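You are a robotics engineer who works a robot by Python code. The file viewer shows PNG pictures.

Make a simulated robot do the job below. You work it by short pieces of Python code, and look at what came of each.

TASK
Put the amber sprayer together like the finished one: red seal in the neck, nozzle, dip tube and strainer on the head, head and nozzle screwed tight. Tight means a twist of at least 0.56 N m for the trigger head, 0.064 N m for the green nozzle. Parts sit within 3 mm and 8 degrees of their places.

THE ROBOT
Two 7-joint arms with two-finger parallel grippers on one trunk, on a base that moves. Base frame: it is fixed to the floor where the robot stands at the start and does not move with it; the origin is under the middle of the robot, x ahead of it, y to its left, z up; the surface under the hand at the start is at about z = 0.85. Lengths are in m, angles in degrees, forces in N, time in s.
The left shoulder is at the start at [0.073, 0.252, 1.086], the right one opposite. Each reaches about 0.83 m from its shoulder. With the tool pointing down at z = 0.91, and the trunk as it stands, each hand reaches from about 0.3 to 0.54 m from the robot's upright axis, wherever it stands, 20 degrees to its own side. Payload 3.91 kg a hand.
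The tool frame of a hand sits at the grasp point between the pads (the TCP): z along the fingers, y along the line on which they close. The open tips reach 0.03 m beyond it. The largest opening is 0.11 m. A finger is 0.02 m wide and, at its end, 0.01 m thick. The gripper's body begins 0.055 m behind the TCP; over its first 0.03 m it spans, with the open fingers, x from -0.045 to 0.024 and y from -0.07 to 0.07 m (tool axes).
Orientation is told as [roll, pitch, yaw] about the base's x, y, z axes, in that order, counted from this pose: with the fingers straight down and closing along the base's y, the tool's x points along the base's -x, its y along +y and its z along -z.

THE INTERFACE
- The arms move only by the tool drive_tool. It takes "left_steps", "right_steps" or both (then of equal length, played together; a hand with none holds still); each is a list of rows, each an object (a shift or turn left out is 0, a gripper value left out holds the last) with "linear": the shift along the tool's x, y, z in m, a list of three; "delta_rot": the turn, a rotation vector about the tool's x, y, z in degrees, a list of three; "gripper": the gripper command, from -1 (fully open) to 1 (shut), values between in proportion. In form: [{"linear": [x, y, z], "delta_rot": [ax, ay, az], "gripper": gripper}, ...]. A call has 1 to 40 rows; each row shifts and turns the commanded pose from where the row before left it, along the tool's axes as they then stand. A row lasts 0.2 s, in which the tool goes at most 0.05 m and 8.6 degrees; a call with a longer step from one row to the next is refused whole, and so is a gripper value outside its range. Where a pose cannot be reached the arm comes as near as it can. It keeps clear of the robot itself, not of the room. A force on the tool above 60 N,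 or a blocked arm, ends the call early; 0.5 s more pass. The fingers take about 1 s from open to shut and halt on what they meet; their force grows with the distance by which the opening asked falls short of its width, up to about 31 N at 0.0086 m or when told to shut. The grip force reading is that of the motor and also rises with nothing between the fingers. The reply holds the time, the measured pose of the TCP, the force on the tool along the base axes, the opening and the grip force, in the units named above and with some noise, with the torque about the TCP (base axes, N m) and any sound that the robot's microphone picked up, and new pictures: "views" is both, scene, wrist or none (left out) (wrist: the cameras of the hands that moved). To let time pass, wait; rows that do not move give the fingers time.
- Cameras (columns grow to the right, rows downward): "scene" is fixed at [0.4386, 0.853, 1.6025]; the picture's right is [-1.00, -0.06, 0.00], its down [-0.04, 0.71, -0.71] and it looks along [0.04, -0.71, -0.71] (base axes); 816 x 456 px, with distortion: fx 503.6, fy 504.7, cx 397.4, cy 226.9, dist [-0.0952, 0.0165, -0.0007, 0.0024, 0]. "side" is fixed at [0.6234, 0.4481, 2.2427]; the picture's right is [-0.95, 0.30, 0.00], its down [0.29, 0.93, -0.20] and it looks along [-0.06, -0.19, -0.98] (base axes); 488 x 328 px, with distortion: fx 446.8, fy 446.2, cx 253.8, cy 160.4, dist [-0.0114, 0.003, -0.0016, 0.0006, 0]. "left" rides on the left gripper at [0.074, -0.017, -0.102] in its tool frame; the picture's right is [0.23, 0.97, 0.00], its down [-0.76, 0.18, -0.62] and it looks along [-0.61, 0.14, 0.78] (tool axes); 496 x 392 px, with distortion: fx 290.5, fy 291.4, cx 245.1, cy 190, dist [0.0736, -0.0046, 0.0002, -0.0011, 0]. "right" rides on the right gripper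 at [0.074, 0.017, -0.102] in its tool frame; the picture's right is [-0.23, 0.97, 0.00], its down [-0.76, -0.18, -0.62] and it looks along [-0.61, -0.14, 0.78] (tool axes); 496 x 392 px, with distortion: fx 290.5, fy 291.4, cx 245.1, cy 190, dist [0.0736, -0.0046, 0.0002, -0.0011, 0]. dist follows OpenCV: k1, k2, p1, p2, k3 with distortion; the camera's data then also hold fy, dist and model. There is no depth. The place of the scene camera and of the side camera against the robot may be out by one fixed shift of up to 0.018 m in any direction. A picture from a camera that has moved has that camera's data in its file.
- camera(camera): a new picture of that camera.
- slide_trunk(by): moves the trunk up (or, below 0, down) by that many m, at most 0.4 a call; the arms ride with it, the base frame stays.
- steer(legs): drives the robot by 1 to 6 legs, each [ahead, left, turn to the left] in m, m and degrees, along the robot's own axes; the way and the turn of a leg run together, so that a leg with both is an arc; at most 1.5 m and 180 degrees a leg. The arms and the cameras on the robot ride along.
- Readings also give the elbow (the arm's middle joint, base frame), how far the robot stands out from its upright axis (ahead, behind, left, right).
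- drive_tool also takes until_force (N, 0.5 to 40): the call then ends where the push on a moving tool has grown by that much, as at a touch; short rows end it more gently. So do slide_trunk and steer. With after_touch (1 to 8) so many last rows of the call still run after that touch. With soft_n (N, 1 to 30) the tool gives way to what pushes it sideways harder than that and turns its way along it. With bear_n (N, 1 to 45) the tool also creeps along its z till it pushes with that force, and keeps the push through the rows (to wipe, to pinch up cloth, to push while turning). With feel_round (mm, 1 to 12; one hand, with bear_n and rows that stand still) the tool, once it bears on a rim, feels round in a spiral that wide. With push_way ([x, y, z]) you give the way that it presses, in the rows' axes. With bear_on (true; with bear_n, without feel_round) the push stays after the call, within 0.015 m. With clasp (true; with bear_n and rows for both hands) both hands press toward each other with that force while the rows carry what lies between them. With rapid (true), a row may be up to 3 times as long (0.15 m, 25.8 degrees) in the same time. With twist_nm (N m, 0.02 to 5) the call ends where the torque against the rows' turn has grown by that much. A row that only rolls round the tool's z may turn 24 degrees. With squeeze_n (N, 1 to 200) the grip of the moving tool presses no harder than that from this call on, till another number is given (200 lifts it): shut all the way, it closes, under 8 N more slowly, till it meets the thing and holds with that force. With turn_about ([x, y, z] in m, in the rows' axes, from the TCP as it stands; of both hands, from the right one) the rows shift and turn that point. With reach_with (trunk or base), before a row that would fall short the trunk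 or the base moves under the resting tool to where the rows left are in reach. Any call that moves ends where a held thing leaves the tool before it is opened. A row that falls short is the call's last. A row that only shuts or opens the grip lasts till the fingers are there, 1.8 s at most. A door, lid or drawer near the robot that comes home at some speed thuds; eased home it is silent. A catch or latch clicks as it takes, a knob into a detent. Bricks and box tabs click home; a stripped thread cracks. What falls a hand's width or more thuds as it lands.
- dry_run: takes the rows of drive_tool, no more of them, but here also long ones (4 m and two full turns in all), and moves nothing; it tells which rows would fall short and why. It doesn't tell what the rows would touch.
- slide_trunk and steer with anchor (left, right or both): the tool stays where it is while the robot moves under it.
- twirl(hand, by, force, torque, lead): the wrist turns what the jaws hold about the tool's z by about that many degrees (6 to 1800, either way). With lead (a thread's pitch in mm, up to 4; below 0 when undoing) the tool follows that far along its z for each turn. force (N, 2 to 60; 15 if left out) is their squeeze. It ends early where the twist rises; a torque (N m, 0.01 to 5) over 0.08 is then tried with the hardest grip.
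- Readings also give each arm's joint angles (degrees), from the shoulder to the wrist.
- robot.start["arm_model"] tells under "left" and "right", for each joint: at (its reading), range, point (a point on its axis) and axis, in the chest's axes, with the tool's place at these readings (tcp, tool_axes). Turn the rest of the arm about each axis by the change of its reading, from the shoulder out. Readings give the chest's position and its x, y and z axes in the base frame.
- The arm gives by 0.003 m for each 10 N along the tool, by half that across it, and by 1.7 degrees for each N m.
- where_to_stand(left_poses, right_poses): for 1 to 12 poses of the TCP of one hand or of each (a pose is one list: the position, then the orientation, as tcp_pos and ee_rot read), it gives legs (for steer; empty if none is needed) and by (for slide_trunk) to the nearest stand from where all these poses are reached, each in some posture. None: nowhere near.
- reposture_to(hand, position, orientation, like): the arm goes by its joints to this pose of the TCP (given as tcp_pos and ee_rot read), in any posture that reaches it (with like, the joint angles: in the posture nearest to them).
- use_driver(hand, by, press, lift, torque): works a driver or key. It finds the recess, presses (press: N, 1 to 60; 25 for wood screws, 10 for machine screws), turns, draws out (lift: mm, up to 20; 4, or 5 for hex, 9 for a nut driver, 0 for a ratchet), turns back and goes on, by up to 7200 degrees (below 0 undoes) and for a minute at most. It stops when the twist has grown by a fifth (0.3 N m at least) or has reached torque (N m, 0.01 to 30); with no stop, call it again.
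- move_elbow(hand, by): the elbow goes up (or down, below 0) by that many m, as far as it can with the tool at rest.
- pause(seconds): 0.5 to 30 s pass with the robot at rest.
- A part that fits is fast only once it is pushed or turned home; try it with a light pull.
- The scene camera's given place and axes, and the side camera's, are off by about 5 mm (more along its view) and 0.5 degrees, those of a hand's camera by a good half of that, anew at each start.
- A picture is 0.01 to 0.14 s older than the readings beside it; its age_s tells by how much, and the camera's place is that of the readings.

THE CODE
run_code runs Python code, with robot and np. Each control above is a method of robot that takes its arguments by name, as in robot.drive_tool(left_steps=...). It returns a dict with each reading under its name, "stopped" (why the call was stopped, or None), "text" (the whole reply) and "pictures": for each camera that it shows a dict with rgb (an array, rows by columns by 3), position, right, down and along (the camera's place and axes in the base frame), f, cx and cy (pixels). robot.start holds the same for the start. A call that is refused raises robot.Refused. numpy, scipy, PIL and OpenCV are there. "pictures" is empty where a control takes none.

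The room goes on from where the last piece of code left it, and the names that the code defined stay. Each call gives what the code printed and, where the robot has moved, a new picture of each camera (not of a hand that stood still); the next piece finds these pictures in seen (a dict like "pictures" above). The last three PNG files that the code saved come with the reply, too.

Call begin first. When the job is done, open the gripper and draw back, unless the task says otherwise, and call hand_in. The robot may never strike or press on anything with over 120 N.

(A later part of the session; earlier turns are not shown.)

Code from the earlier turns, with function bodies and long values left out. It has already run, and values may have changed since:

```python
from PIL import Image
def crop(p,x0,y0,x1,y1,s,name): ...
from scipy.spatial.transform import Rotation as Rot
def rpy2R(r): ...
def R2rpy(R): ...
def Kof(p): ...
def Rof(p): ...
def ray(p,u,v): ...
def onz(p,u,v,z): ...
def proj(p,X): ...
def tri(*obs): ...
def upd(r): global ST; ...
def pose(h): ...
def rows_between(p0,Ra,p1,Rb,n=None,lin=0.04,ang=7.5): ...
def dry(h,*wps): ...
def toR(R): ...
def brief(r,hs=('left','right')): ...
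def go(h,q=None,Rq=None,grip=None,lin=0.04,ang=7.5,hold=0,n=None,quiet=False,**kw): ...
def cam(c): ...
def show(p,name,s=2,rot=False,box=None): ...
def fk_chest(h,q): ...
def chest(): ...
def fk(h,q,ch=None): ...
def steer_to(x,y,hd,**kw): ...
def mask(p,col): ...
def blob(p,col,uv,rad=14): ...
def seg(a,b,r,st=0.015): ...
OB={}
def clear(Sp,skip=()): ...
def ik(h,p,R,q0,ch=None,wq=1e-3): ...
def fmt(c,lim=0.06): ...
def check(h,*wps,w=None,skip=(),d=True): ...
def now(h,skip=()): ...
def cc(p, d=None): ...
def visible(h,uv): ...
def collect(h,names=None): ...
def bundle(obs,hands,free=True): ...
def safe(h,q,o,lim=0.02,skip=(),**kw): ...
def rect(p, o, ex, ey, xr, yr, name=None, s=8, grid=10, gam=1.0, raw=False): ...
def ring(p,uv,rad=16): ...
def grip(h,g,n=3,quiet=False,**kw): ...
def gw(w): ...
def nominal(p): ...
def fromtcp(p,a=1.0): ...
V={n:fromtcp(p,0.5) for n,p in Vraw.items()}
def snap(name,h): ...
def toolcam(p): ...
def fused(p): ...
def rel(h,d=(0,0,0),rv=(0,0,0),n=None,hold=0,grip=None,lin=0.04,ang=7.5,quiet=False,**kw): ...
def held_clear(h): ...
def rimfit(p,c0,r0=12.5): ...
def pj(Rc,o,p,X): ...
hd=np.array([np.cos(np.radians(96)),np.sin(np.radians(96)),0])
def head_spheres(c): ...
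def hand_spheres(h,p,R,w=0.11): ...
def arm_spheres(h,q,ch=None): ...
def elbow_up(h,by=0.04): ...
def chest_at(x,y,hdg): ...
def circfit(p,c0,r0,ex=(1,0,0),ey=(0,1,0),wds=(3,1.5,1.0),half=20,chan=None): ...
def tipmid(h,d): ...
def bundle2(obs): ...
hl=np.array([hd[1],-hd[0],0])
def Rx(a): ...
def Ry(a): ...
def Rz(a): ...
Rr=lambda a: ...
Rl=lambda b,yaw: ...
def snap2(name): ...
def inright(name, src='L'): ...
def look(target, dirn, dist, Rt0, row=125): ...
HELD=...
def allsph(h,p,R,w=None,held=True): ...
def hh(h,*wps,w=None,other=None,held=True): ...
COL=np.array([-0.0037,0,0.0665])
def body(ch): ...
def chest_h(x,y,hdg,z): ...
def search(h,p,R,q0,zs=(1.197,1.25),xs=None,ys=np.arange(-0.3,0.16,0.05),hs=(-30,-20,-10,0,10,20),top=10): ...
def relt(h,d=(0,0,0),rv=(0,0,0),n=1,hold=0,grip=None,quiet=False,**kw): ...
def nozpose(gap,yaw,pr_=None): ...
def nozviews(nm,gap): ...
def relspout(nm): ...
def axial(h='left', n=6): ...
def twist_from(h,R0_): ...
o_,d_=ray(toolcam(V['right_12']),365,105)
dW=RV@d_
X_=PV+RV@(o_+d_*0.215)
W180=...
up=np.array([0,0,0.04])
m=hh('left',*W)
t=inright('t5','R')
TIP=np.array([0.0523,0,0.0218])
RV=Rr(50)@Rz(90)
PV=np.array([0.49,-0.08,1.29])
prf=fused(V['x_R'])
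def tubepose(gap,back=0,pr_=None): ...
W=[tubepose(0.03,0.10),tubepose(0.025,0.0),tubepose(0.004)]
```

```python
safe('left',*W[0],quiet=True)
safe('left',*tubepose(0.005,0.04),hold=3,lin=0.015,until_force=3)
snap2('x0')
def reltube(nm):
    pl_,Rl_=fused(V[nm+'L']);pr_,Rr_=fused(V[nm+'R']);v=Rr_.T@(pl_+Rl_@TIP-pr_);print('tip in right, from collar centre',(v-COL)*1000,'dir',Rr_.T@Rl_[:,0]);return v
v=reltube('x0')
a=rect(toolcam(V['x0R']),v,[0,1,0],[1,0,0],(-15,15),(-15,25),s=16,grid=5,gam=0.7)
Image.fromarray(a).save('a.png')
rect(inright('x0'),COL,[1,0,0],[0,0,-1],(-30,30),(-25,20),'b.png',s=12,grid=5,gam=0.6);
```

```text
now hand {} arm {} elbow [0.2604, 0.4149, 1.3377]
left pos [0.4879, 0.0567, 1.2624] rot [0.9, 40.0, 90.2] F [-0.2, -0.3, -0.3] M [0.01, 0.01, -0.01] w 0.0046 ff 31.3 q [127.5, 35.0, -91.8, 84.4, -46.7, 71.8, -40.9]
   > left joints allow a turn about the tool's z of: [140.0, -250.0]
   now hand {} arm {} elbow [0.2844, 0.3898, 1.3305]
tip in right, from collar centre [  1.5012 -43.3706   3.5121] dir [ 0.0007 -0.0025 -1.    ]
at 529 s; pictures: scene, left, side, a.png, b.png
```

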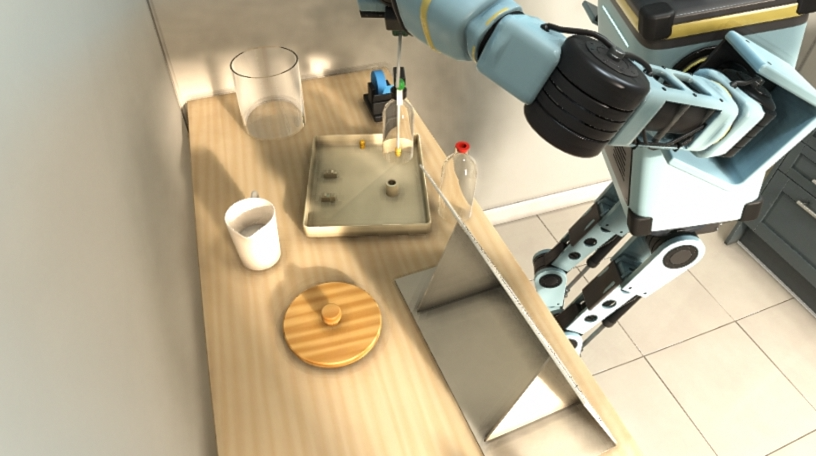

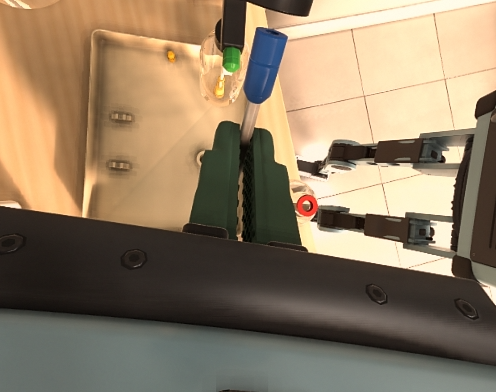

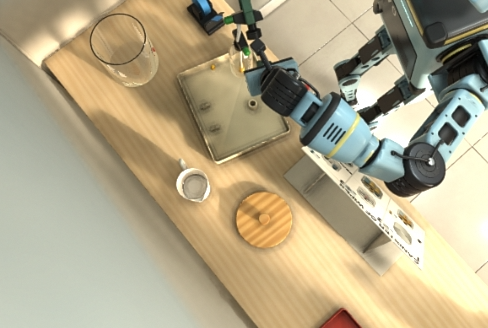

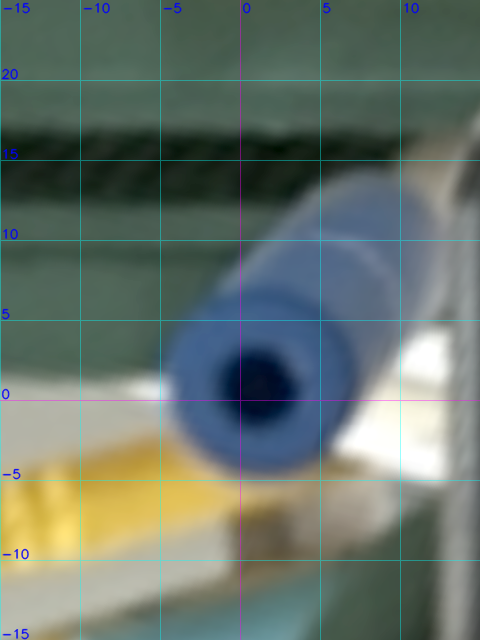

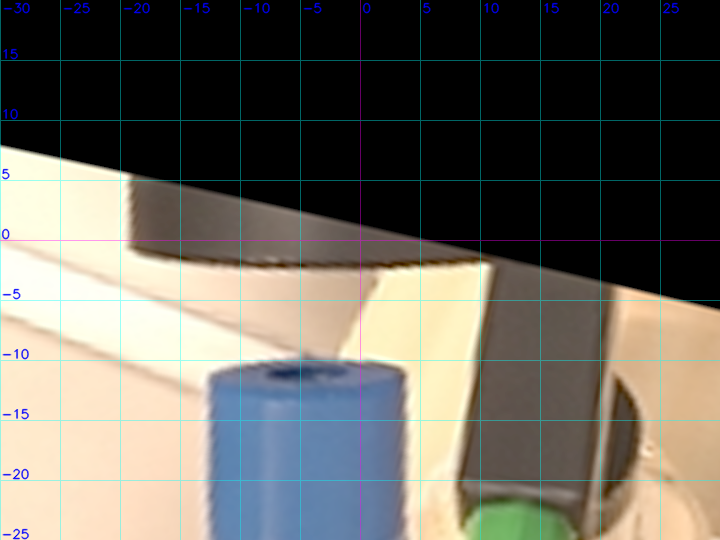

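```python
relt('left',[-0.001,0.0022,0.0422],n=6,hold=2,until_force=3)
snap2('x1');v=reltube('x1')
a=rect(toolcam(V['x1L']),TIP,[0,-1,0],[1,0,0],(-25,25),(-20,15),s=14,grid=5,gam=0.6)
Image.fromarray(a).save('a.png')
Image.fromarray(np.hstack([rect(inright(n,'R'),[0.01,0,0],[0,0,1],[0,-1,0],(-60,35),(-25,25),s=6,grid=5,gam=0.6) for n in('x0','x1')])).save('b.png')
```

```text
left pos [0.4863, 0.0285, 1.2287] rot [0.9, 40.0, 90.2] F [-0.8, -0.4, -0.2] M [-0.01, -0.02, -0.02] w 0.0046 ff 31.4 q [126.3, 33.3, -94.5, 87.8, -48.2, 65.7, -39.4]
   > left joints allow a turn about the tool's z of: [140.0, -250.0]
tip in right, from collar centre [-1.4851  0.312   4.4411] dir [ 0.0002 -0.002  -1.    ]
at 531 s; pictures: scene, left, side, a.png, b.png
```

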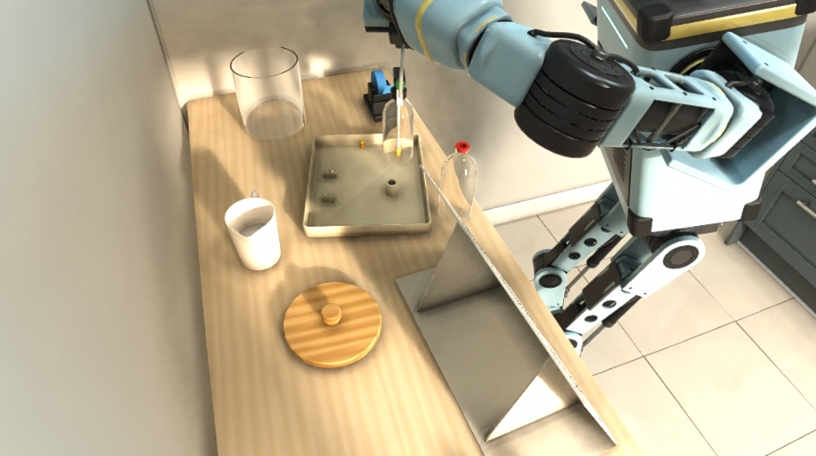

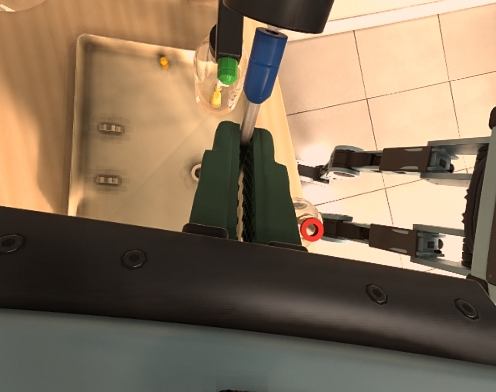

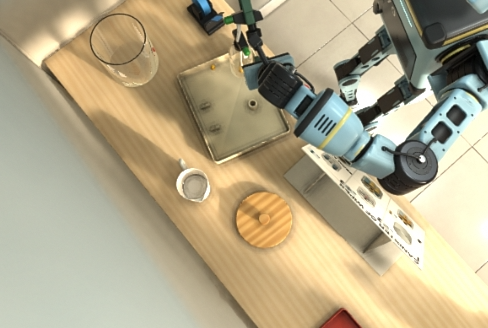

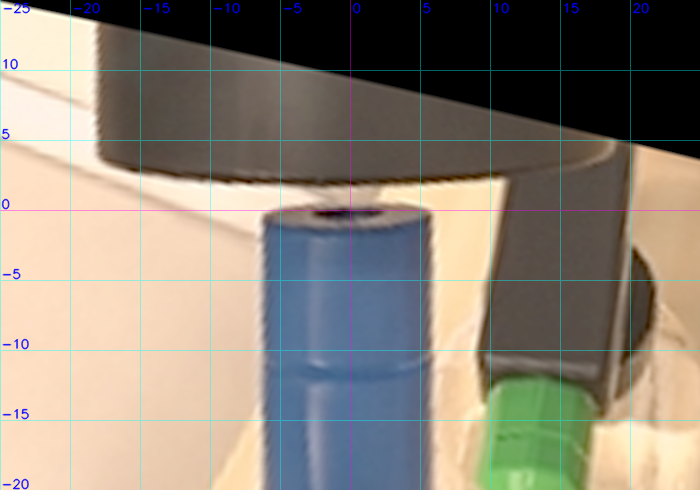

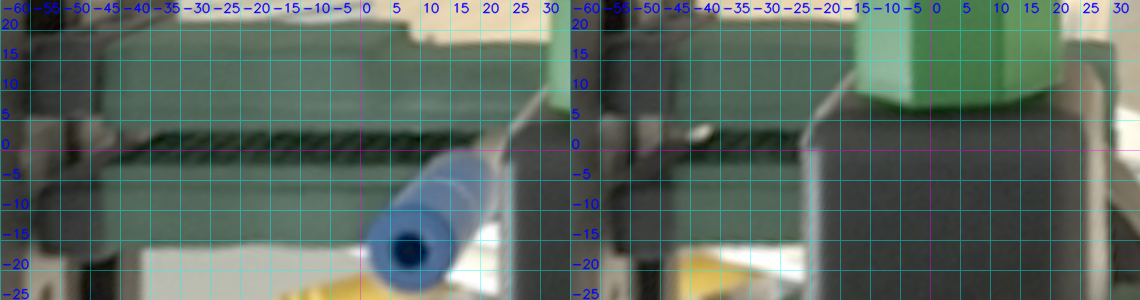

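```python
relt('left',[0.002,-0.0011,-0.0013],n=2,hold=1,quiet=True)
snap2('x2');v=reltube('x2')
r=relt('left',[0.02,0,0],n=20,until_force=2.5)
snap2('x3');v=reltube('x3')
Image.fromarray(np.hstack([rect(toolcam(V[n+'L']),TIP,[0,-1,0],[1,0,0],(-25,25),(-30,10),s=11,grid=5,gam=0.6) for n in('x2','x3')])).save('a.png')
```

```text
tip in right, from collar centre [ 1.5108 -0.3618  3.2267] dir [ 0.0012 -0.0015 -1.    ]
left pos [0.4875, 0.0143, 1.2405] rot [0.8, 39.9, 90.1] F [0.0, 0.1, -0.2] M [0.03, 0.0, 0.01] w 0.0046 ff 30.5 q [127.2, 30.9, -93.7, 85.8, -47.9, 66.5, -38.2]
STOPPED stopped in row 19 (left hand): the force on the tool changed by as much as was asked; the commanded pose now lies on the row's line, as far along as the tool got
   > left joints allow a turn about the tool's z of: [140.0, -250.0]
   > heard: snap
   > stopped in row 19 (left hand): the force on the tool changed by as much as was asked; the commanded pose now lies on the row's line, as far along as the tool got
tip in right, from collar centre [ -0.2416  -0.5133 -12.695 ] dir [ 0.0005 -0.0001 -1.    ]
at 536 s; pictures: scene, left, side, a.png
```

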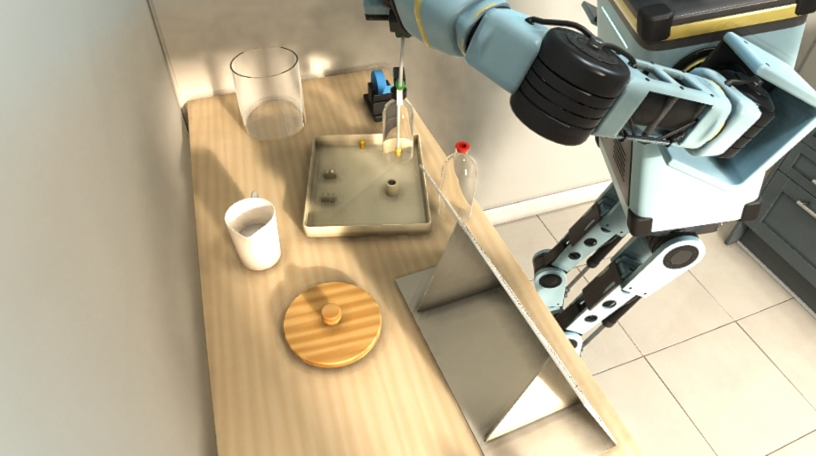

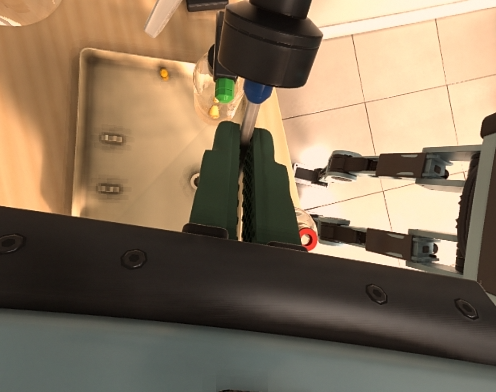

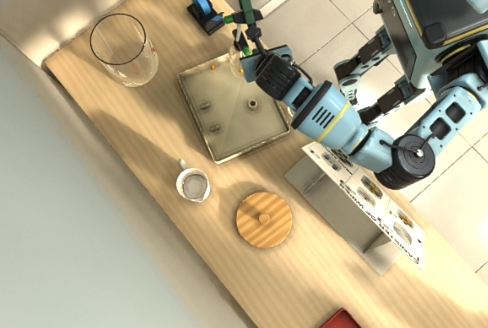

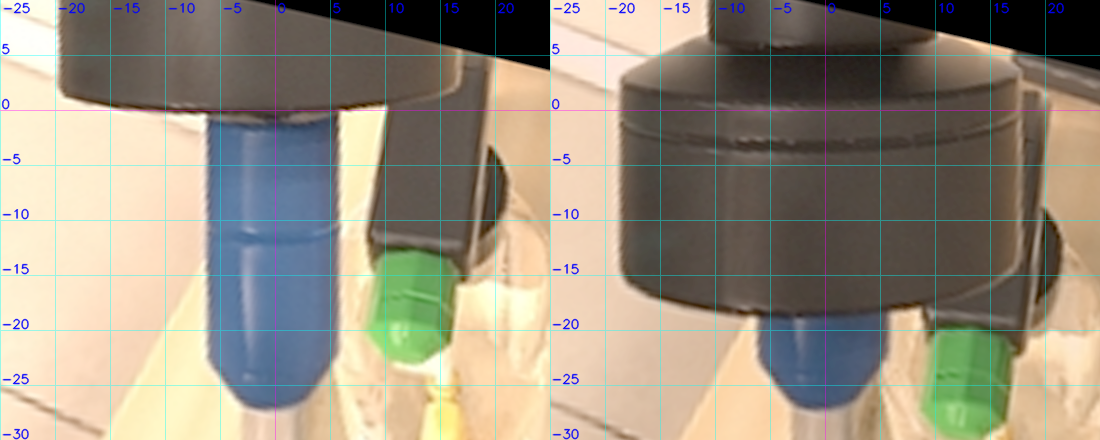

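```python
def tf(h,r): return (np.array(r[h+'_mean force'])@pose(h)[1]).round(2)
r=relt('left',[0.002,0,0],n=4,hold=4);print(tf('left',r))
snap2('x4')
r=relt('left',[-0.002,0,0],n=2,hold=4);print(tf('left',r))
r=relt('left',[-0.001,0,0],n=2,hold=4);print(tf('left',r))
snap2('x5')
Image.fromarray(np.hstack([rect(toolcam(V[n+'L']),TIP,[0,-1,0],[1,0,0],(-25,25),(-30,10),s=11,grid=5,gam=0.6) for n in('x4','x5')])).save('a.png')
```

```text
left pos [0.487, 0.0126, 1.2417] rot [0.8, 39.9, 90.1] F [-0.8, 1.8, -2.9] M [0.07, 0.0, 0.01] w 0.0046 ff 31.0 q [127.3, 30.8, -93.7, 85.6, -47.9, 66.6, -38.2]
   > left joints allow a turn about the tool's z of: [140.0, -250.0]
[-2.39 -0.15  0.3 ]
left pos [0.4873, 0.0146, 1.2414] rot [0.8, 39.9, 90.1] F [-1.4, 0.1, 0.0] M [0.07, -0.01, -0.06] w 0.0046 ff 30.8 q [127.2, 30.8, -93.6, 85.6, -47.9, 66.6, -38.3]
   > left joints allow a turn about the tool's z of: [140.0, -250.0]
[-0.43  0.84  0.75]
left pos [0.4871, 0.0149, 1.241] rot [0.8, 39.9, 90.1] F [-0.5, -1.2, 0.3] M [0.07, -0.01, -0.03] w 0.0046 ff 30.8 q [127.1, 30.9, -93.6, 85.7, -47.9, 66.6, -38.3]
   > left joints allow a turn about the tool's z of: [140.0, -250.0]
[1.61 0.63 1.65]
at 541 s; pictures: scene, side, a.png
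```

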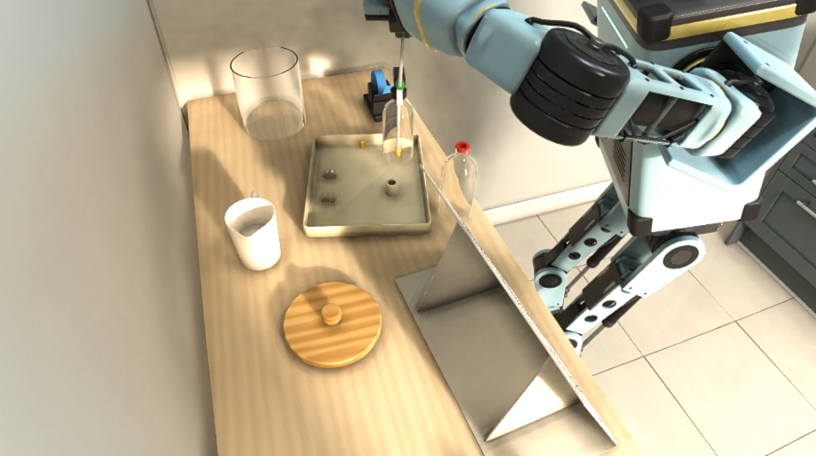

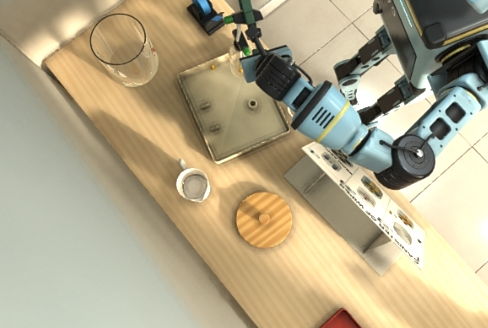

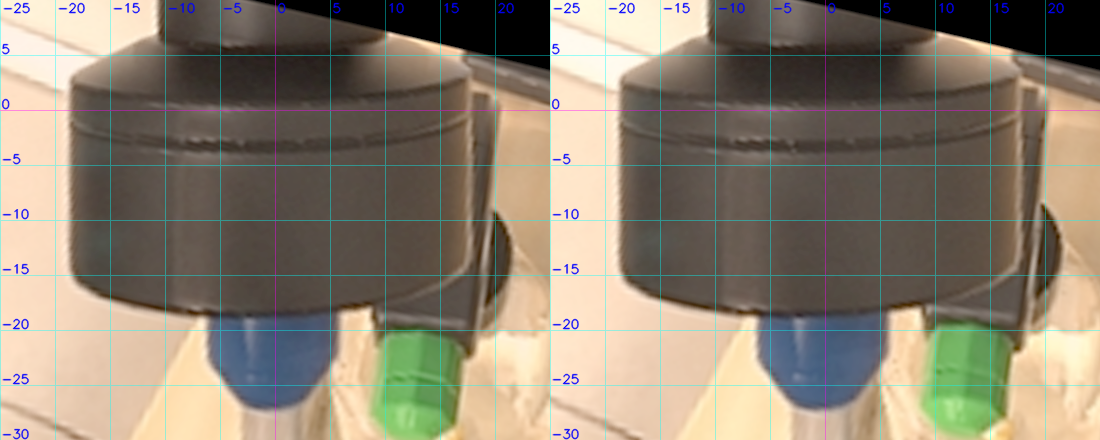

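```python
r=relt('left',[0.006,0,0],n=6,hold=4,until_force=12);print(tf('left',r))
snap2('x6')
r=relt('left',[-0.0073,0,0],n=6,hold=4);print(tf('left',r))
snap2('x7')
r=relt('left',[0.002,0,0],n=2,hold=2,quiet=True)
grip('left',gw(0.03),2)
relt('left',[0,0,-0.06],n=4,hold=2)
snap2('x8')
HELD['left']=np.zeros((0,4));HELD['right']=np.vstack([HELD['right'],seg([-0.0037,0,0.07],[-0.0037,0,0.205],0.005,0.006)])
Image.fromarray(np.hstack([rect(toolcam(V[n+'L']),TIP,[0,-1,0],[1,0,0],(-25,25),(-30,10),s=11,grid=5,gam=0.6) for n in('x6','x7')])).save('a.png')
```

```text
left pos [0.4878, 0.0119, 1.2426] rot [0.9, 39.9, 90.3] F [-0.4, 4.0, -2.0] M [0.03, -0.02, -0.02] w 0.0046 ff 30.9 q [127.3, 30.5, -93.5, 85.4, -47.9, 66.7, -37.9]
   > left joints allow a turn about the tool's z of: [140.0, -250.0]
[-4.82 -0.3  -0.63]
left pos [0.487, 0.0175, 1.2399] rot [0.7, 40.1, 90.1] F [-1.3, -2.2, 2.6] M [0.02, 0.0, 0.02] w 0.0046 ff 31.1 q [126.8, 31.1, -93.4, 85.8, -48.1, 66.5, -38.5]
   > left joints allow a turn about the tool's z of: [140.0, -250.0]
[2.45 1.16 0.58]
left pos [0.4878, 0.0157, 1.2404] rot [0.8, 40.1, 90.6] F [0.6, 0.4, 0.2] M [0.0, 0.0, -0.04] w 0.0296 ff 0.1 q [126.9, 31.1, -93.5, 86.0, -48.2, 66.3, -37.8]
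   > left joints allow a turn about the tool's z of: [140.0, -250.0]
left pos [0.4885, 0.0544, 1.2859] rot [0.8, 40.1, 90.5] F [0.9, 0.2, 0.4] M [-0.02, 0.0, -0.01] w 0.0296 ff 0.0 q [129.9, 34.0, -90.7, 82.3, -45.7, 74.3, -39.7]
   > left joints allow a turn about the tool's z of: [140.0, -240.0]
at 549 s; pictures: scene, left, side, a.png
```

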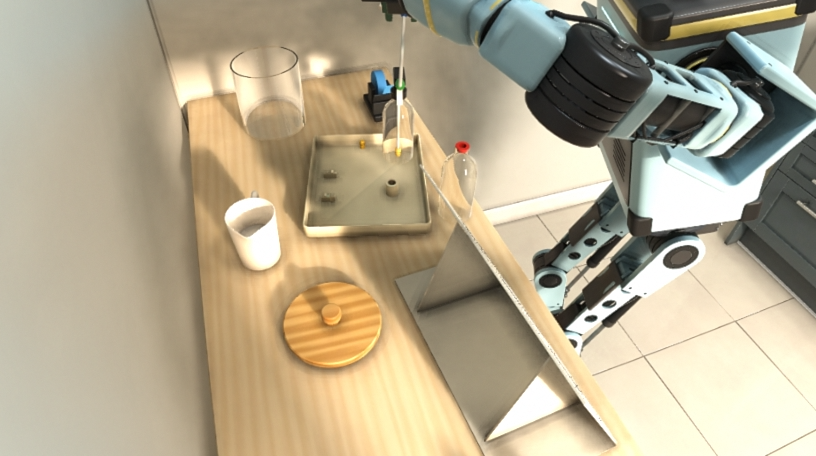

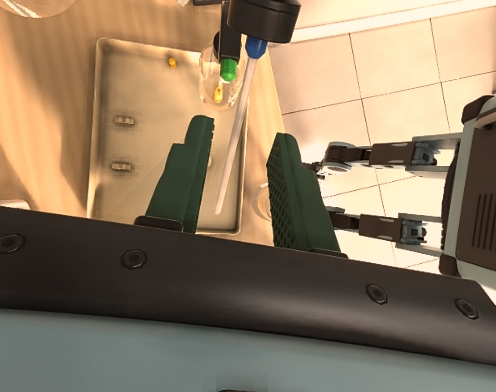

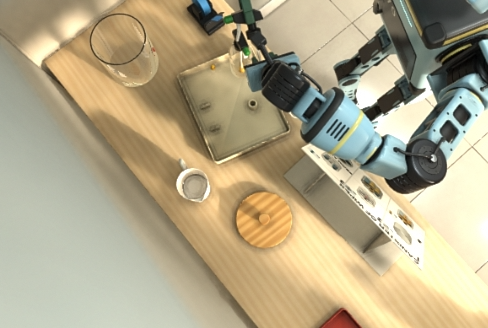

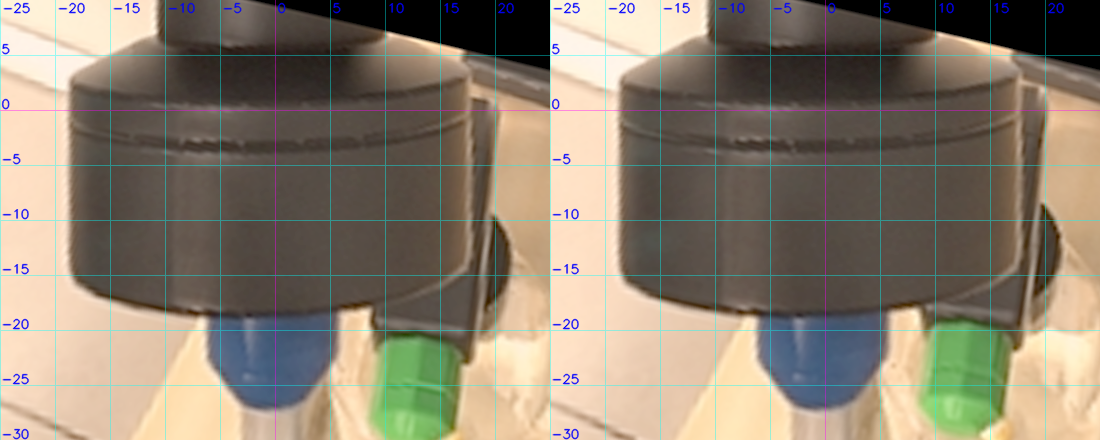

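```python
W=[([0.49,0.14,1.35],Rl(30,90)),([0.48,0.25,1.28],[0,0,100])];print(hh('left',*W))
for w_ in W: safe('left',*w_,quiet=True)
safe('right',[0.48,-0.10,1.36],Rr(45)@Rz(40),quiet=True);safe('right',[0.46,-0.12,1.36],Rr(30))
STN=np.array([0.5913,-0.1549,0.855])
ims=[rect(V[n],STN,[0,-1,0],[1,0,0],(-40,50),(-40,40),s=5,grid=10) for n in('s4','s3','l8','s0','r5','r4')]
Image.fromarray(np.vstack([np.hstack(ims[:3]),np.hstack(ims[3:])])).save('a.png')
print(tri((cc(V['s4']),480,215),(cc(V['s3']),446,175),(cc(V['l8']),62,10),(cc(V['l7']),108.3,209.5)))
for yaw in range(75,300,15):
    print(yaw,fmt(clear(hand_spheres('left',STN+[0,0,0.034],rpy2R([0,0,yaw]),0.024),('table',))))
```

```text
[0.05, 0.152]
   now hand {} arm {} elbow [0.2583, 0.3866, 1.3805]
   now hand {} arm {} elbow [0.2346, 0.4146, 1.3822]
   now hand {} arm {} elbow [0.2873, -0.4306, 1.3496]
right pos [0.4596, -0.1198, 1.3618] rot [-0.4, 29.7, -90.3] F [0.1, -0.1, 0.2] M [0.0, 0.0, 0.03] w 0.0232 ff 30.5 q [130.9, 28.7, -77.2, 76.1, -54.8, 93.7, -29.5]
   > right joints allow a turn about the tool's z of: [230.0, -150.0]
   now hand {} arm {} elbow [0.2869, -0.4137, 1.3692]
(array([ 0.5906, -0.1553,  0.8692]), array([0.0005, 0.0012, 0.0011, 0.0015]))
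75 {'fin': -0.012, 'table': 0.009, 'tape': 0.034}
90 {'fin': -0.013, 'table': 0.009, 'tape': 0.044}
105 {'fin': -0.005, 'table': 0.009, 'tape': 0.031}
120 {'fin': 0.008, 'table': 0.009, 'tape': 0.021}
135 {'fin': 0.008, 'table': 0.009, 'tape': 0.015, 'can': 0.059}
150 {'table': 0.009, 'fin': 0.009, 'tape': 0.014, 'can': 0.057}
165 {'table': 0.009, 'fin': 0.012, 'tape': 0.014}
180 {'fin': 0.009, 'table': 0.009, 'tape': 0.016}
195 {'fin': 0.009, 'table': 0.009, 'tape': 0.023}
210 {'fin': 0.004, 'table': 0.009, 'tape': 0.033}
225 {'fin': -0.008, 'table': 0.009, 'tape': 0.032}
240 {'fin': -0.014, 'table': 0.009, 'tape': 0.034}
255 {'fin': -0.012, 'table': 0.009, 'tape': 0.034}
270 {'fin': -0.013, 'table': 0.009, 'tape': 0.032}
285 {'fin': -0.005, 'table': 0.009, 'tape': 0.031}
at 555 s; pictures: scene, right, left, side, a.png
```

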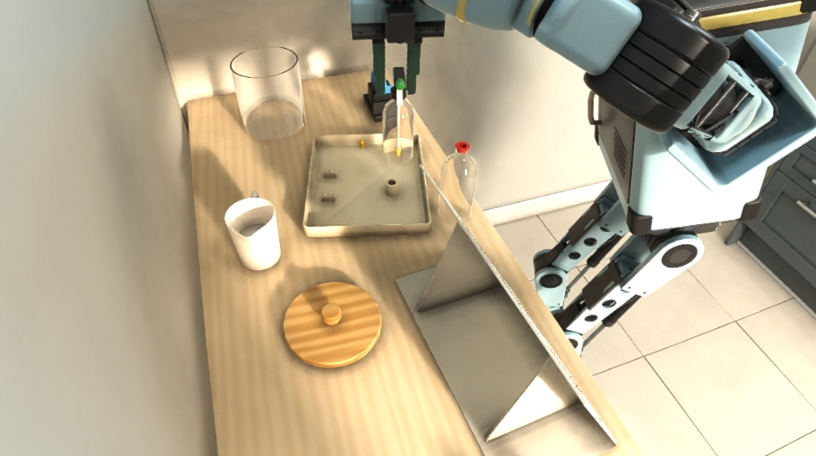

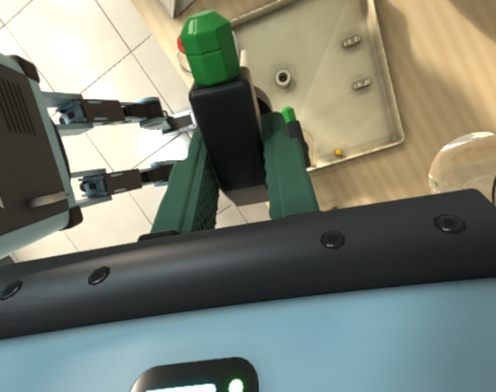

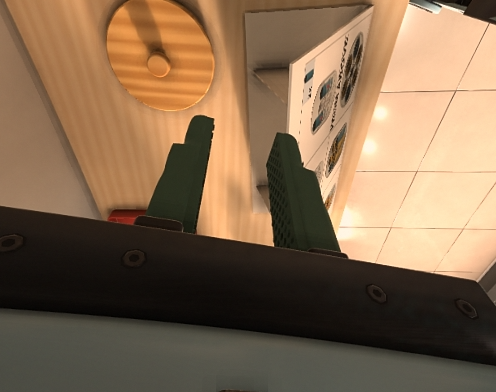

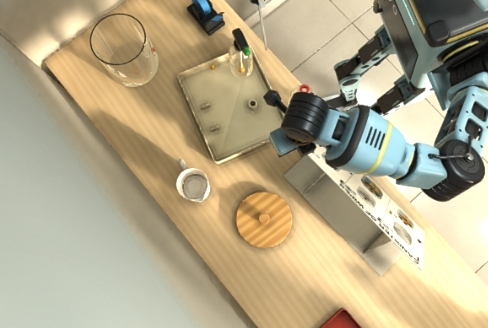

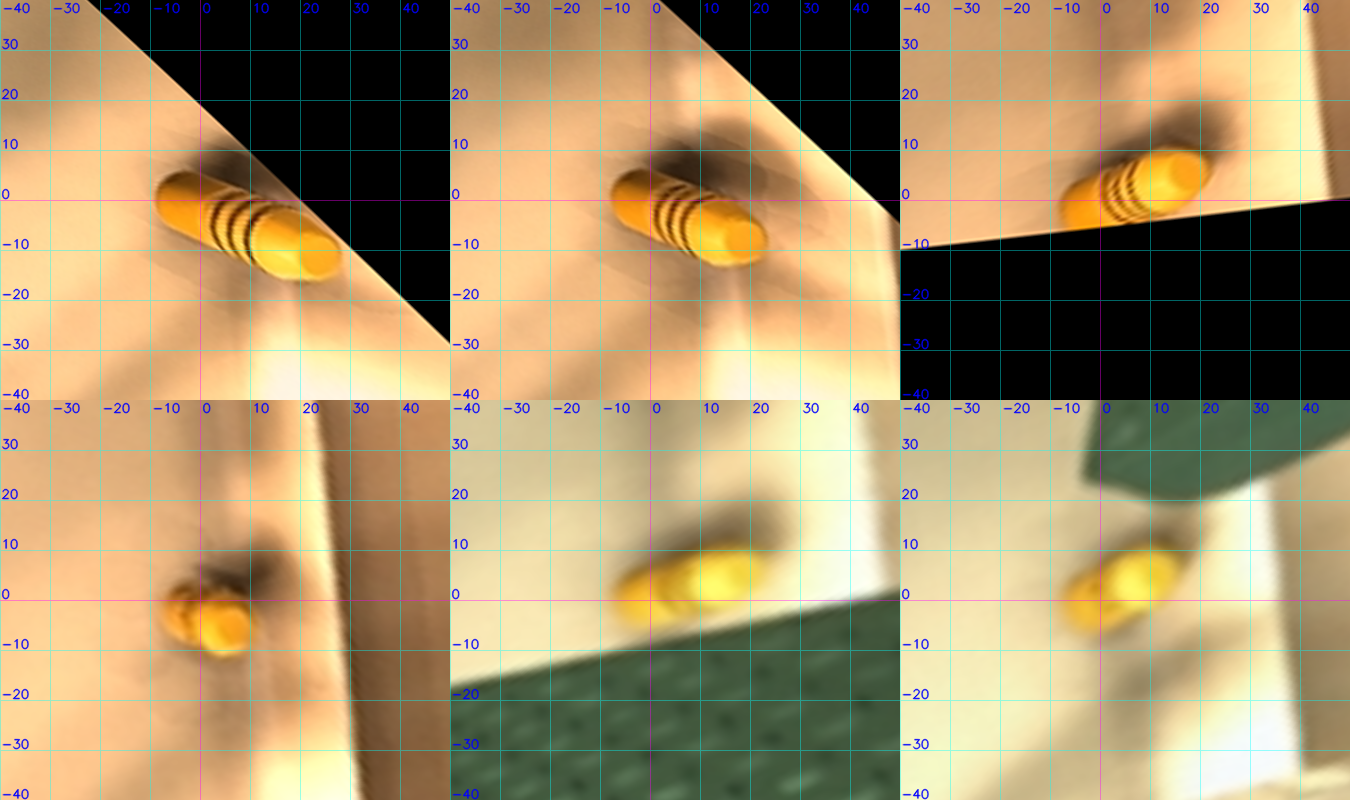

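```python
a=rect(inright('u1'),[0,0,-0.055],[0,1,0],[1,0,0],(-85,85),(-50,45),s=5,grid=10,gam=0.6)
b=rect(inright('w0'),[0.02,0,0],[0,1,0],[0,0,-1],(-85,85),(-35,130),s=5,grid=10,gam=0.6)
Image.fromarray(a).save('a.png')
c_=rect(inright('x0','R'),[0.02,0,0],[0,1,0],[0,0,-1],(-85,85),(-35,130),s=5,grid=10,gam=0.6)
Image.fromarray(np.hstack([rect(inright('w4'),[0.02,0,0],[0,1,0],[0,0,-1],(-85,85),(-35,130),s=4,grid=10,gam=0.6),rect(inright('w8'),[0.02,0,0],[0,1,0],[0,0,-1],(-85,85),(-35,130),s=4,grid=10,gam=0.6)])).save('b.png')
ims=[rect(V['l11'],[0.5,-0.127,0.85],[0,-1,0],[0,0,1],(-50,50),(90,200),s=5,grid=10),rect(V['r10'],[0.5,-0.127,0.85],[-1,0,0],[0,0,1],(-50,50),(90,200),s=5,grid=10),rect(V['l13'],[0.5,-0.127,0.85],[0.55,-0.83,0],[0,0,1],(-50,50),(0,110),s=5,grid=10)]
Image.fromarray(np.hstack(ims)).save('c.png')
```

```text
at 555 s; pictures: a.png, b.png, c.png
```

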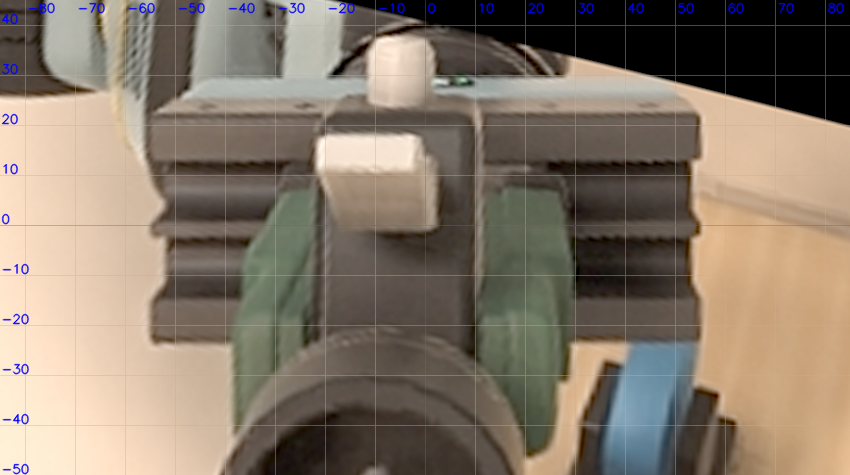

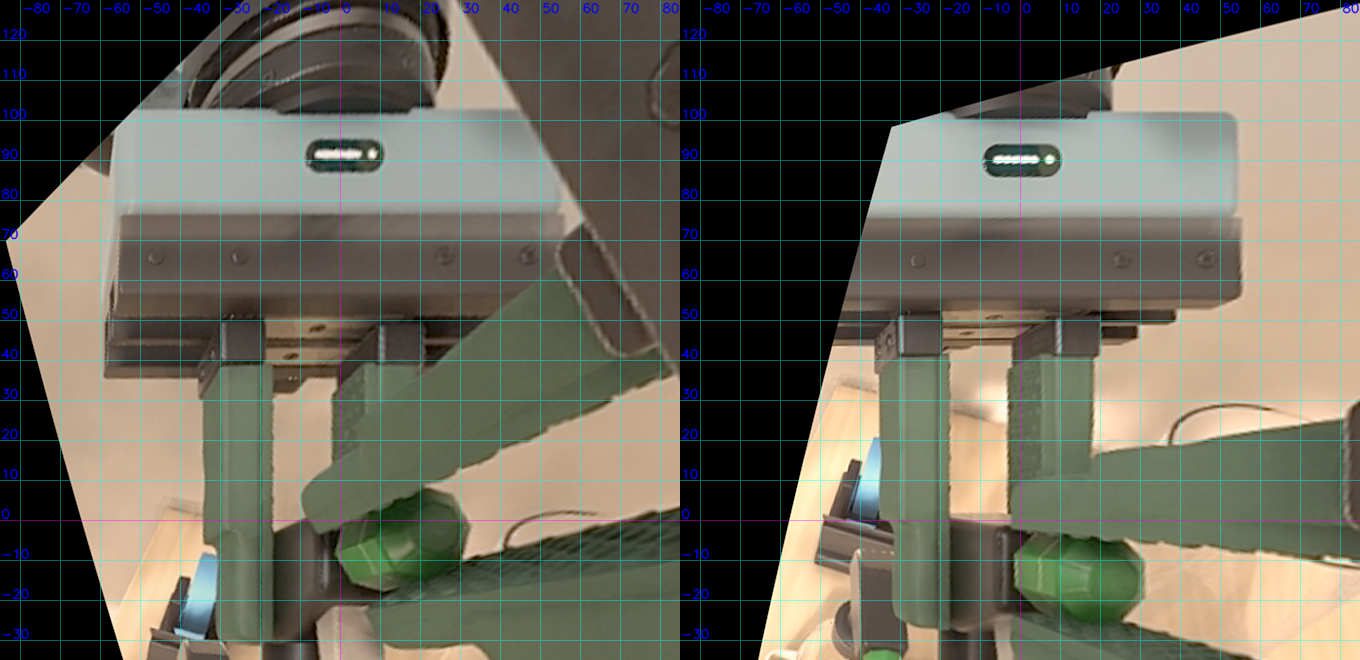

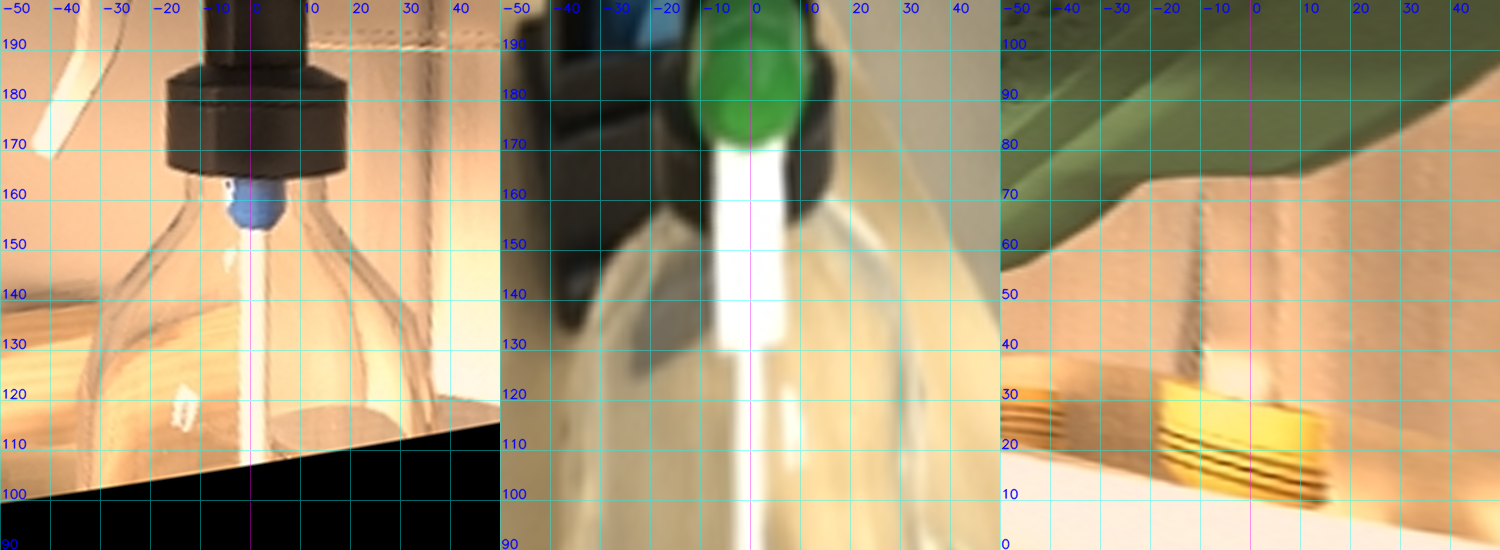

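```python
def hand_spheres(h,p,R,w=0.11):
    sy=-1 if h=='left' else 1
    L=[]
    for s in(-1,1):
        L+=[[x,s*(w/2+0.005),z,0.006] for z in (0.024,0.012,0) for x in(-0.005,0.005)]
        L+=[[0,s*(w/2+0.008),z,0.012] for z in (-0.01,-0.025,-0.04,-0.05)]
    L+=[[x,y,z,0.007] for x in(-0.018,-0.006,0.006,0.018) for y in(-0.05,0.05) for z in(-0.06,-0.073,-0.086,-0.098)]
    L+=[[x,y,z,0.013] for x in(-0.012,0.012) for y in np.linspace(-0.04,0.04,6) for z in(-0.067,-0.092)]
    L+=[[-0.032,y,z,0.016] for y in(-0.012,0.012) for z in(-0.075,-0.095,-0.115)]
    L+=[[0,0,-0.14,0.042],[0,0,-0.19,0.052],[0.082,sy*0.019,-0.112,0.022],[0.05,sy*0.01,-0.13,0.012]]
    L=np.array(L);return np.c_[L[:,:3]@R.T+p,L[:,3]]
FC=np.array([0.501,-0.128,1.017])
OB['fin']=np.array(head_spheres(FC)+seg([*FC[:2],0.87],[*FC[:2],0.972],0.0355,0.008))
SG=np.array([0.5905,-0.1532,0.869])
def strpose(tilt,yaw=96,pit=0,back=0):
    R=Rz(6)@Ry(tilt)@Rx(pit)@rpy2R([0,0,yaw-6]);return SG-R[:,2]*(0.021+back),R
for tilt in(0,8,10,12):
  for pit in(0,6):
    print(tilt,pit,[fmt(clear(hand_spheres('left',*strpose(tilt,96,pit,b),0.024),('table',))) for b in(0,0.04,0.1,0.15)])
search('left',*strpose(10),[112,30,-122,80,-80,62,-25.],zs=(1.23,),top=10,hs=(-40,-30,-20,-10,0),ys=np.arange(-0.2,0.16,0.05))
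```

```text
0 0 [{'fin': -0.003, 'table': 0.01, 'tape': 0.039}, {'fin': 0.001, 'tape': 0.049, 'table': 0.05}, {'fin': 0.015}, {'fin': 0.027}]
0 6 [{'fin': 0.002, 'table': 0.009, 'tape': 0.031}, {'fin': 0.008, 'tape': 0.046, 'table': 0.049}, {'fin': 0.018, 'tape': 0.058}, {'fin': 0.035}]
8 0 [{'table': 0.008, 'fin': 0.008, 'tape': 0.044}, {'fin': 0.018, 'table': 0.047, 'tape': 0.052}, {'fin': 0.042}, {'fin': 0.056}]
8 6 [{'table': 0.007, 'fin': 0.012, 'tape': 0.036}, {'fin': 0.024, 'table': 0.047, 'tape': 0.048}, {'fin': 0.043}, {}]
10 0 [{'table': 0.007, 'fin': 0.011, 'tape': 0.046}, {'fin': 0.023, 'table': 0.046, 'tape': 0.052}, {'fin': 0.048}, {}]
10 6 [{'table': 0.007, 'fin': 0.015, 'tape': 0.037}, {'fin': 0.028, 'table': 0.046, 'tape': 0.049}, {'fin': 0.049}, {}]
12 0 [{'table': 0.007, 'fin': 0.014, 'tape': 0.047}, {'fin': 0.027, 'table': 0.046, 'tape': 0.053}, {'fin': 0.053}, {}]
12 6 [{'table': 0.006, 'fin': 0.018, 'tape': 0.039}, {'fin': 0.032, 'table': 0.045, 'tape': 0.049}, {'fin': 0.056, 'can': 0.059}, {}]
(np.float64(0.049), 'fin', 1.23, np.float64(0.073), np.float64(-0.1), -40, array([ 112.,   50., -126.,  100.,  -79.,   59.,   -2.]), array([0.59, 0.11, 1.24]), np.float64(0.08), np.float64(0.1))
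(np.float64(0.043), 'fin', 1.23, np.float64(0.051), np.float64(-0.05), -40, array([ 110.,   42., -125.,   88.,  -73.,   60.,   -6.]), array([0.57, 0.11, 1.23]), np.float64(0.13), np.float64(0.1))
(np.float64(0.04), 'fin', 1.23, np.float64(0.073), np.float64(-0.1), -30, array([ 109.,   35., -123.,   89.,  -74.,   60.,   -8.]), array([0.56, 0.11, 1.23]), np.float64(0.08), np.float64(0.12))
(np.float64(0.034), 'fin', 1.23, np.float64(0.019), np.float64(-0.1), -40, array([ 111.,   49., -125.,   88.,  -73.,   61.,  -13.]), array([0.53, 0.1 , 1.23]), np.float64(0.1), np.float64(0.15))
(np.float64(0.034), 'fin', 1.23, np.float64(0.029), np.float64(-0.0), -40, array([ 106.,   33., -121.,   74.,  -69.,   63.,  -12.]), array([0.54, 0.11, 1.22]), np.float64(0.19), np.float64(0.1))
(np.float64(0.031), 'fin', 1.23, np.float64(0.051), np.float64(-0.05), -30, array([ 106.,   27., -120.,   75.,  -70.,   64.,  -13.]), array([0.53, 0.11, 1.22]), np.float64(0.14), np.float64(0.12))
(np.float64(0.03), 'fin', 1.23, np.float64(0.041), np.float64(-0.15), -30, array([ 110.,   42., -124.,   88.,  -73.,   62.,  -16.]), array([0.52, 0.1 , 1.23]), np.float64(0.05), np.float64(0.17))
(np.float64(0.027), 'fin', 1.23, np.float64(0.073), np.float64(-0.1), -20, array([ 104.,   21., -116.,   76.,  -73.,   66.,  -15.]), array([0.52, 0.11, 1.21]), np.float64(0.09), np.float64(0.13))
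(np.float64(0.026), 'fin', 1.23, np.float64(-0.004), np.float64(-0.05), -40, array([ 107.,   40., -122.,   74.,  -69.,   64.,  -18.]), array([0.51, 0.1 , 1.22]), np.float64(0.16), np.float64(0.15))
(np.float64(0.023), 'fin', 1.23, np.float64(-0.014), np.float64(-0.15), -40, array([ 111.,   55., -126.,   85.,  -72.,   63.,  -22.]), array([0.5 , 0.09, 1.23]), np.float64(0.07), np.float64(0.2))
at 555 s; pictures: none, as the robot has not moved
```

```python
r=steer_to(0.062,-0.09,-38);now('left');now('right')
W=[strpose(12,96,0,b) for b in(0.27,0.15,0.07,0.035,0)]
check('left',*W,w=0.024);print(hh('left',*W))
```

```text
t: 558.3
left_tcp_pos: [0.6241, -0.1775, 1.2787]
left_ee_rot: [-0.3, -0.1, 61.4]
left_force: [-0.3, -0.5, 0.3]
left_moment: [-0.02, 0.0, 0.01]
left_grip_width: 0.0296
left_finger_force: 0.0
left_joint angles: [140.8, 40.1, -104.9, 80.0, -64.9, 103.4, -41.3]
left_elbow: [0.5336, 0.1052, 1.3843]
right_tcp_pos: [0.3777, -0.453, 1.3623]
right_ee_rot: [-0.5, 29.9, -128.8]
right_force: [0.3, 0.8, 0.2]
right_moment: [-0.01, 0.01, 0.0]
right_grip_width: 0.0232
right_finger_force: 31.3
right_joint angles: [130.9, 28.7, -77.3, 76.1, -54.8, 93.7, -29.5]
right_elbow: [0.0566, -0.5768, 1.3667]
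trunk travel left (down, up): [-0.482, 0.032]
robot x, y, heading: [0.0548, -0.0886, -38.0]
stands out: [0.56, 0.28, 0.52, 0.461]
chest position: [0.0677, -0.093, 1.2329]
chest axes: [[0.7622, -0.5953, -0.2545], [0.6155, 0.7882, -0.0002], [0.2007, -0.1564, 0.9671]]
   now hand {} arm {} elbow [0.5336, 0.1052, 1.3843]
   now hand {} arm {} elbow [0.0566, -0.5768, 1.3667]
  to [ 0.6507 -0.1469  1.1536] hand {} arm {} q [ 131.   48. -112.   82.  -61.   94.  -14.] err 0.0 0.0 elbow [0.55 0.13 1.33]
  to [ 0.6259 -0.1495  1.0363] hand {} arm {} q [ 122.   50. -116.   92.  -67.   79.  -10.] err 0.0 0.0 elbow [0.56 0.14 1.28]
  to [ 0.6093 -0.1512  0.958 ] hand {'fin': 0.044, 'can': 0.058} arm {} q [ 114.   49. -119.   93.  -72.   70.   -9.] err 0.0 0.0 elbow [0.57 0.13 1.25]
  to [ 0.6021 -0.152   0.9238] hand {'fin': 0.025, 'table': 0.041, 'tape': 0.052, 'can': 0.059} arm {} q [ 111.   48. -120.   93.  -74.   66.   -8.] err 0.0 0.0 elbow [0.57 0.12 1.24]
  to [ 0.5948 -0.1527  0.8895] hand {'table': 0.007, 'fin': 0.014, 'tape': 0.047} arm {'fin': 0.048} q [ 107.   46. -121.   92.  -75.   62.   -7.] err 0.0 0.0 elbow [0.57 0.11 1.22]
  dry: every row is in reach
[0.212, 0.251, 0.251, 0.255, 0.256]
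at 558 s; pictures: scene, right, left, side
```

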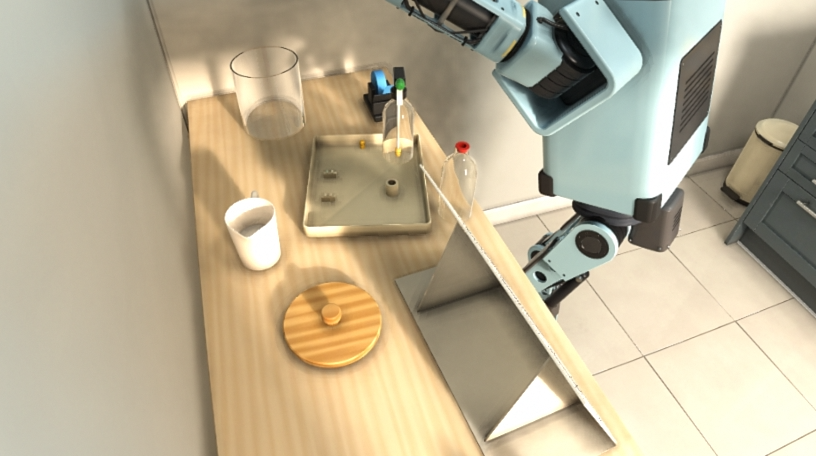

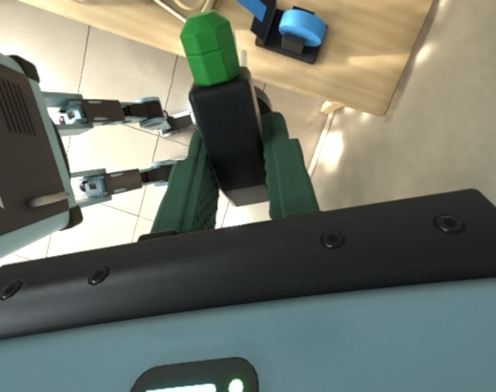

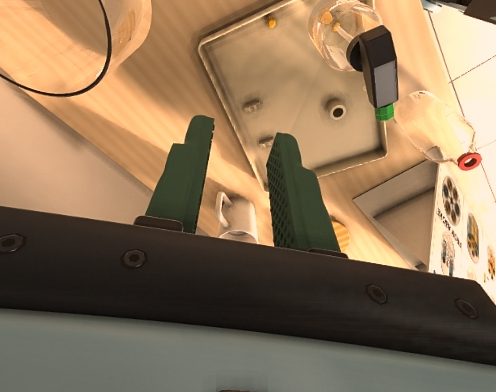

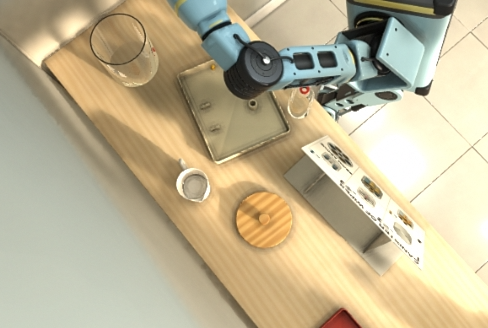

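```python
snap('y_','left')
for uv in [(110,40),(85,92),(40,92),(5,75)]:
    x=onz(cc(V['y_']),*uv,1.03);print(x,np.hypot(x[0]-0.825,x[1]+0.25).round(3))
safe('left',*W[0],grip=gw(0.026),quiet=True)
safe('left',*W[1],hold=2,lin=0.03,quiet=True);snap('y0','left')
safe('left',*W[2],hold=2,lin=0.02,quiet=True,until_force=4);snap('y1','left')
safe('left',*W[3],hold=2,lin=0.012,until_force=3);snap('y2','left')
Image.fromarray(np.hstack([rect(V[n],[*SG[:2],0.877],hl,hd,(-20,20),(-30,15),s=10,grid=5) for n in('y0','y1','y2')])).save('a.png')
```

```text
[ 0.7633 -0.2115  1.03  ] 0.073
[ 0.8225 -0.1701  1.03  ] 0.08
[ 0.8722 -0.1823  1.03  ] 0.083
[ 0.8951 -0.2072  1.03  ] 0.082
   now hand {} arm {} elbow [0.5522, 0.1333, 1.3231]
   now hand {} arm {} elbow [0.5614, 0.1401, 1.2831]
   now hand {'fin': 0.045, 'can': 0.058} arm {} elbow [0.5679, 0.1304, 1.2532]
left pos [0.6015, -0.152, 0.9244] rot [12.1, -0.5, 96.0] F [0.0, -0.2, -0.4] M [0.01, -0.03, 0.0] w 0.0254 ff 0.0 q [110.1, 47.5, -118.9, 92.3, -73.9, 66.6, -8.2]
   > left joints allow a turn about the tool's z of: [160.0, -190.0]
   now hand {'fin': 0.025, 'table': 0.041, 'tape': 0.052} arm {} elbow [0.5702, 0.1199, 1.235]
at 567 s; pictures: scene, left, side, a.png
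```

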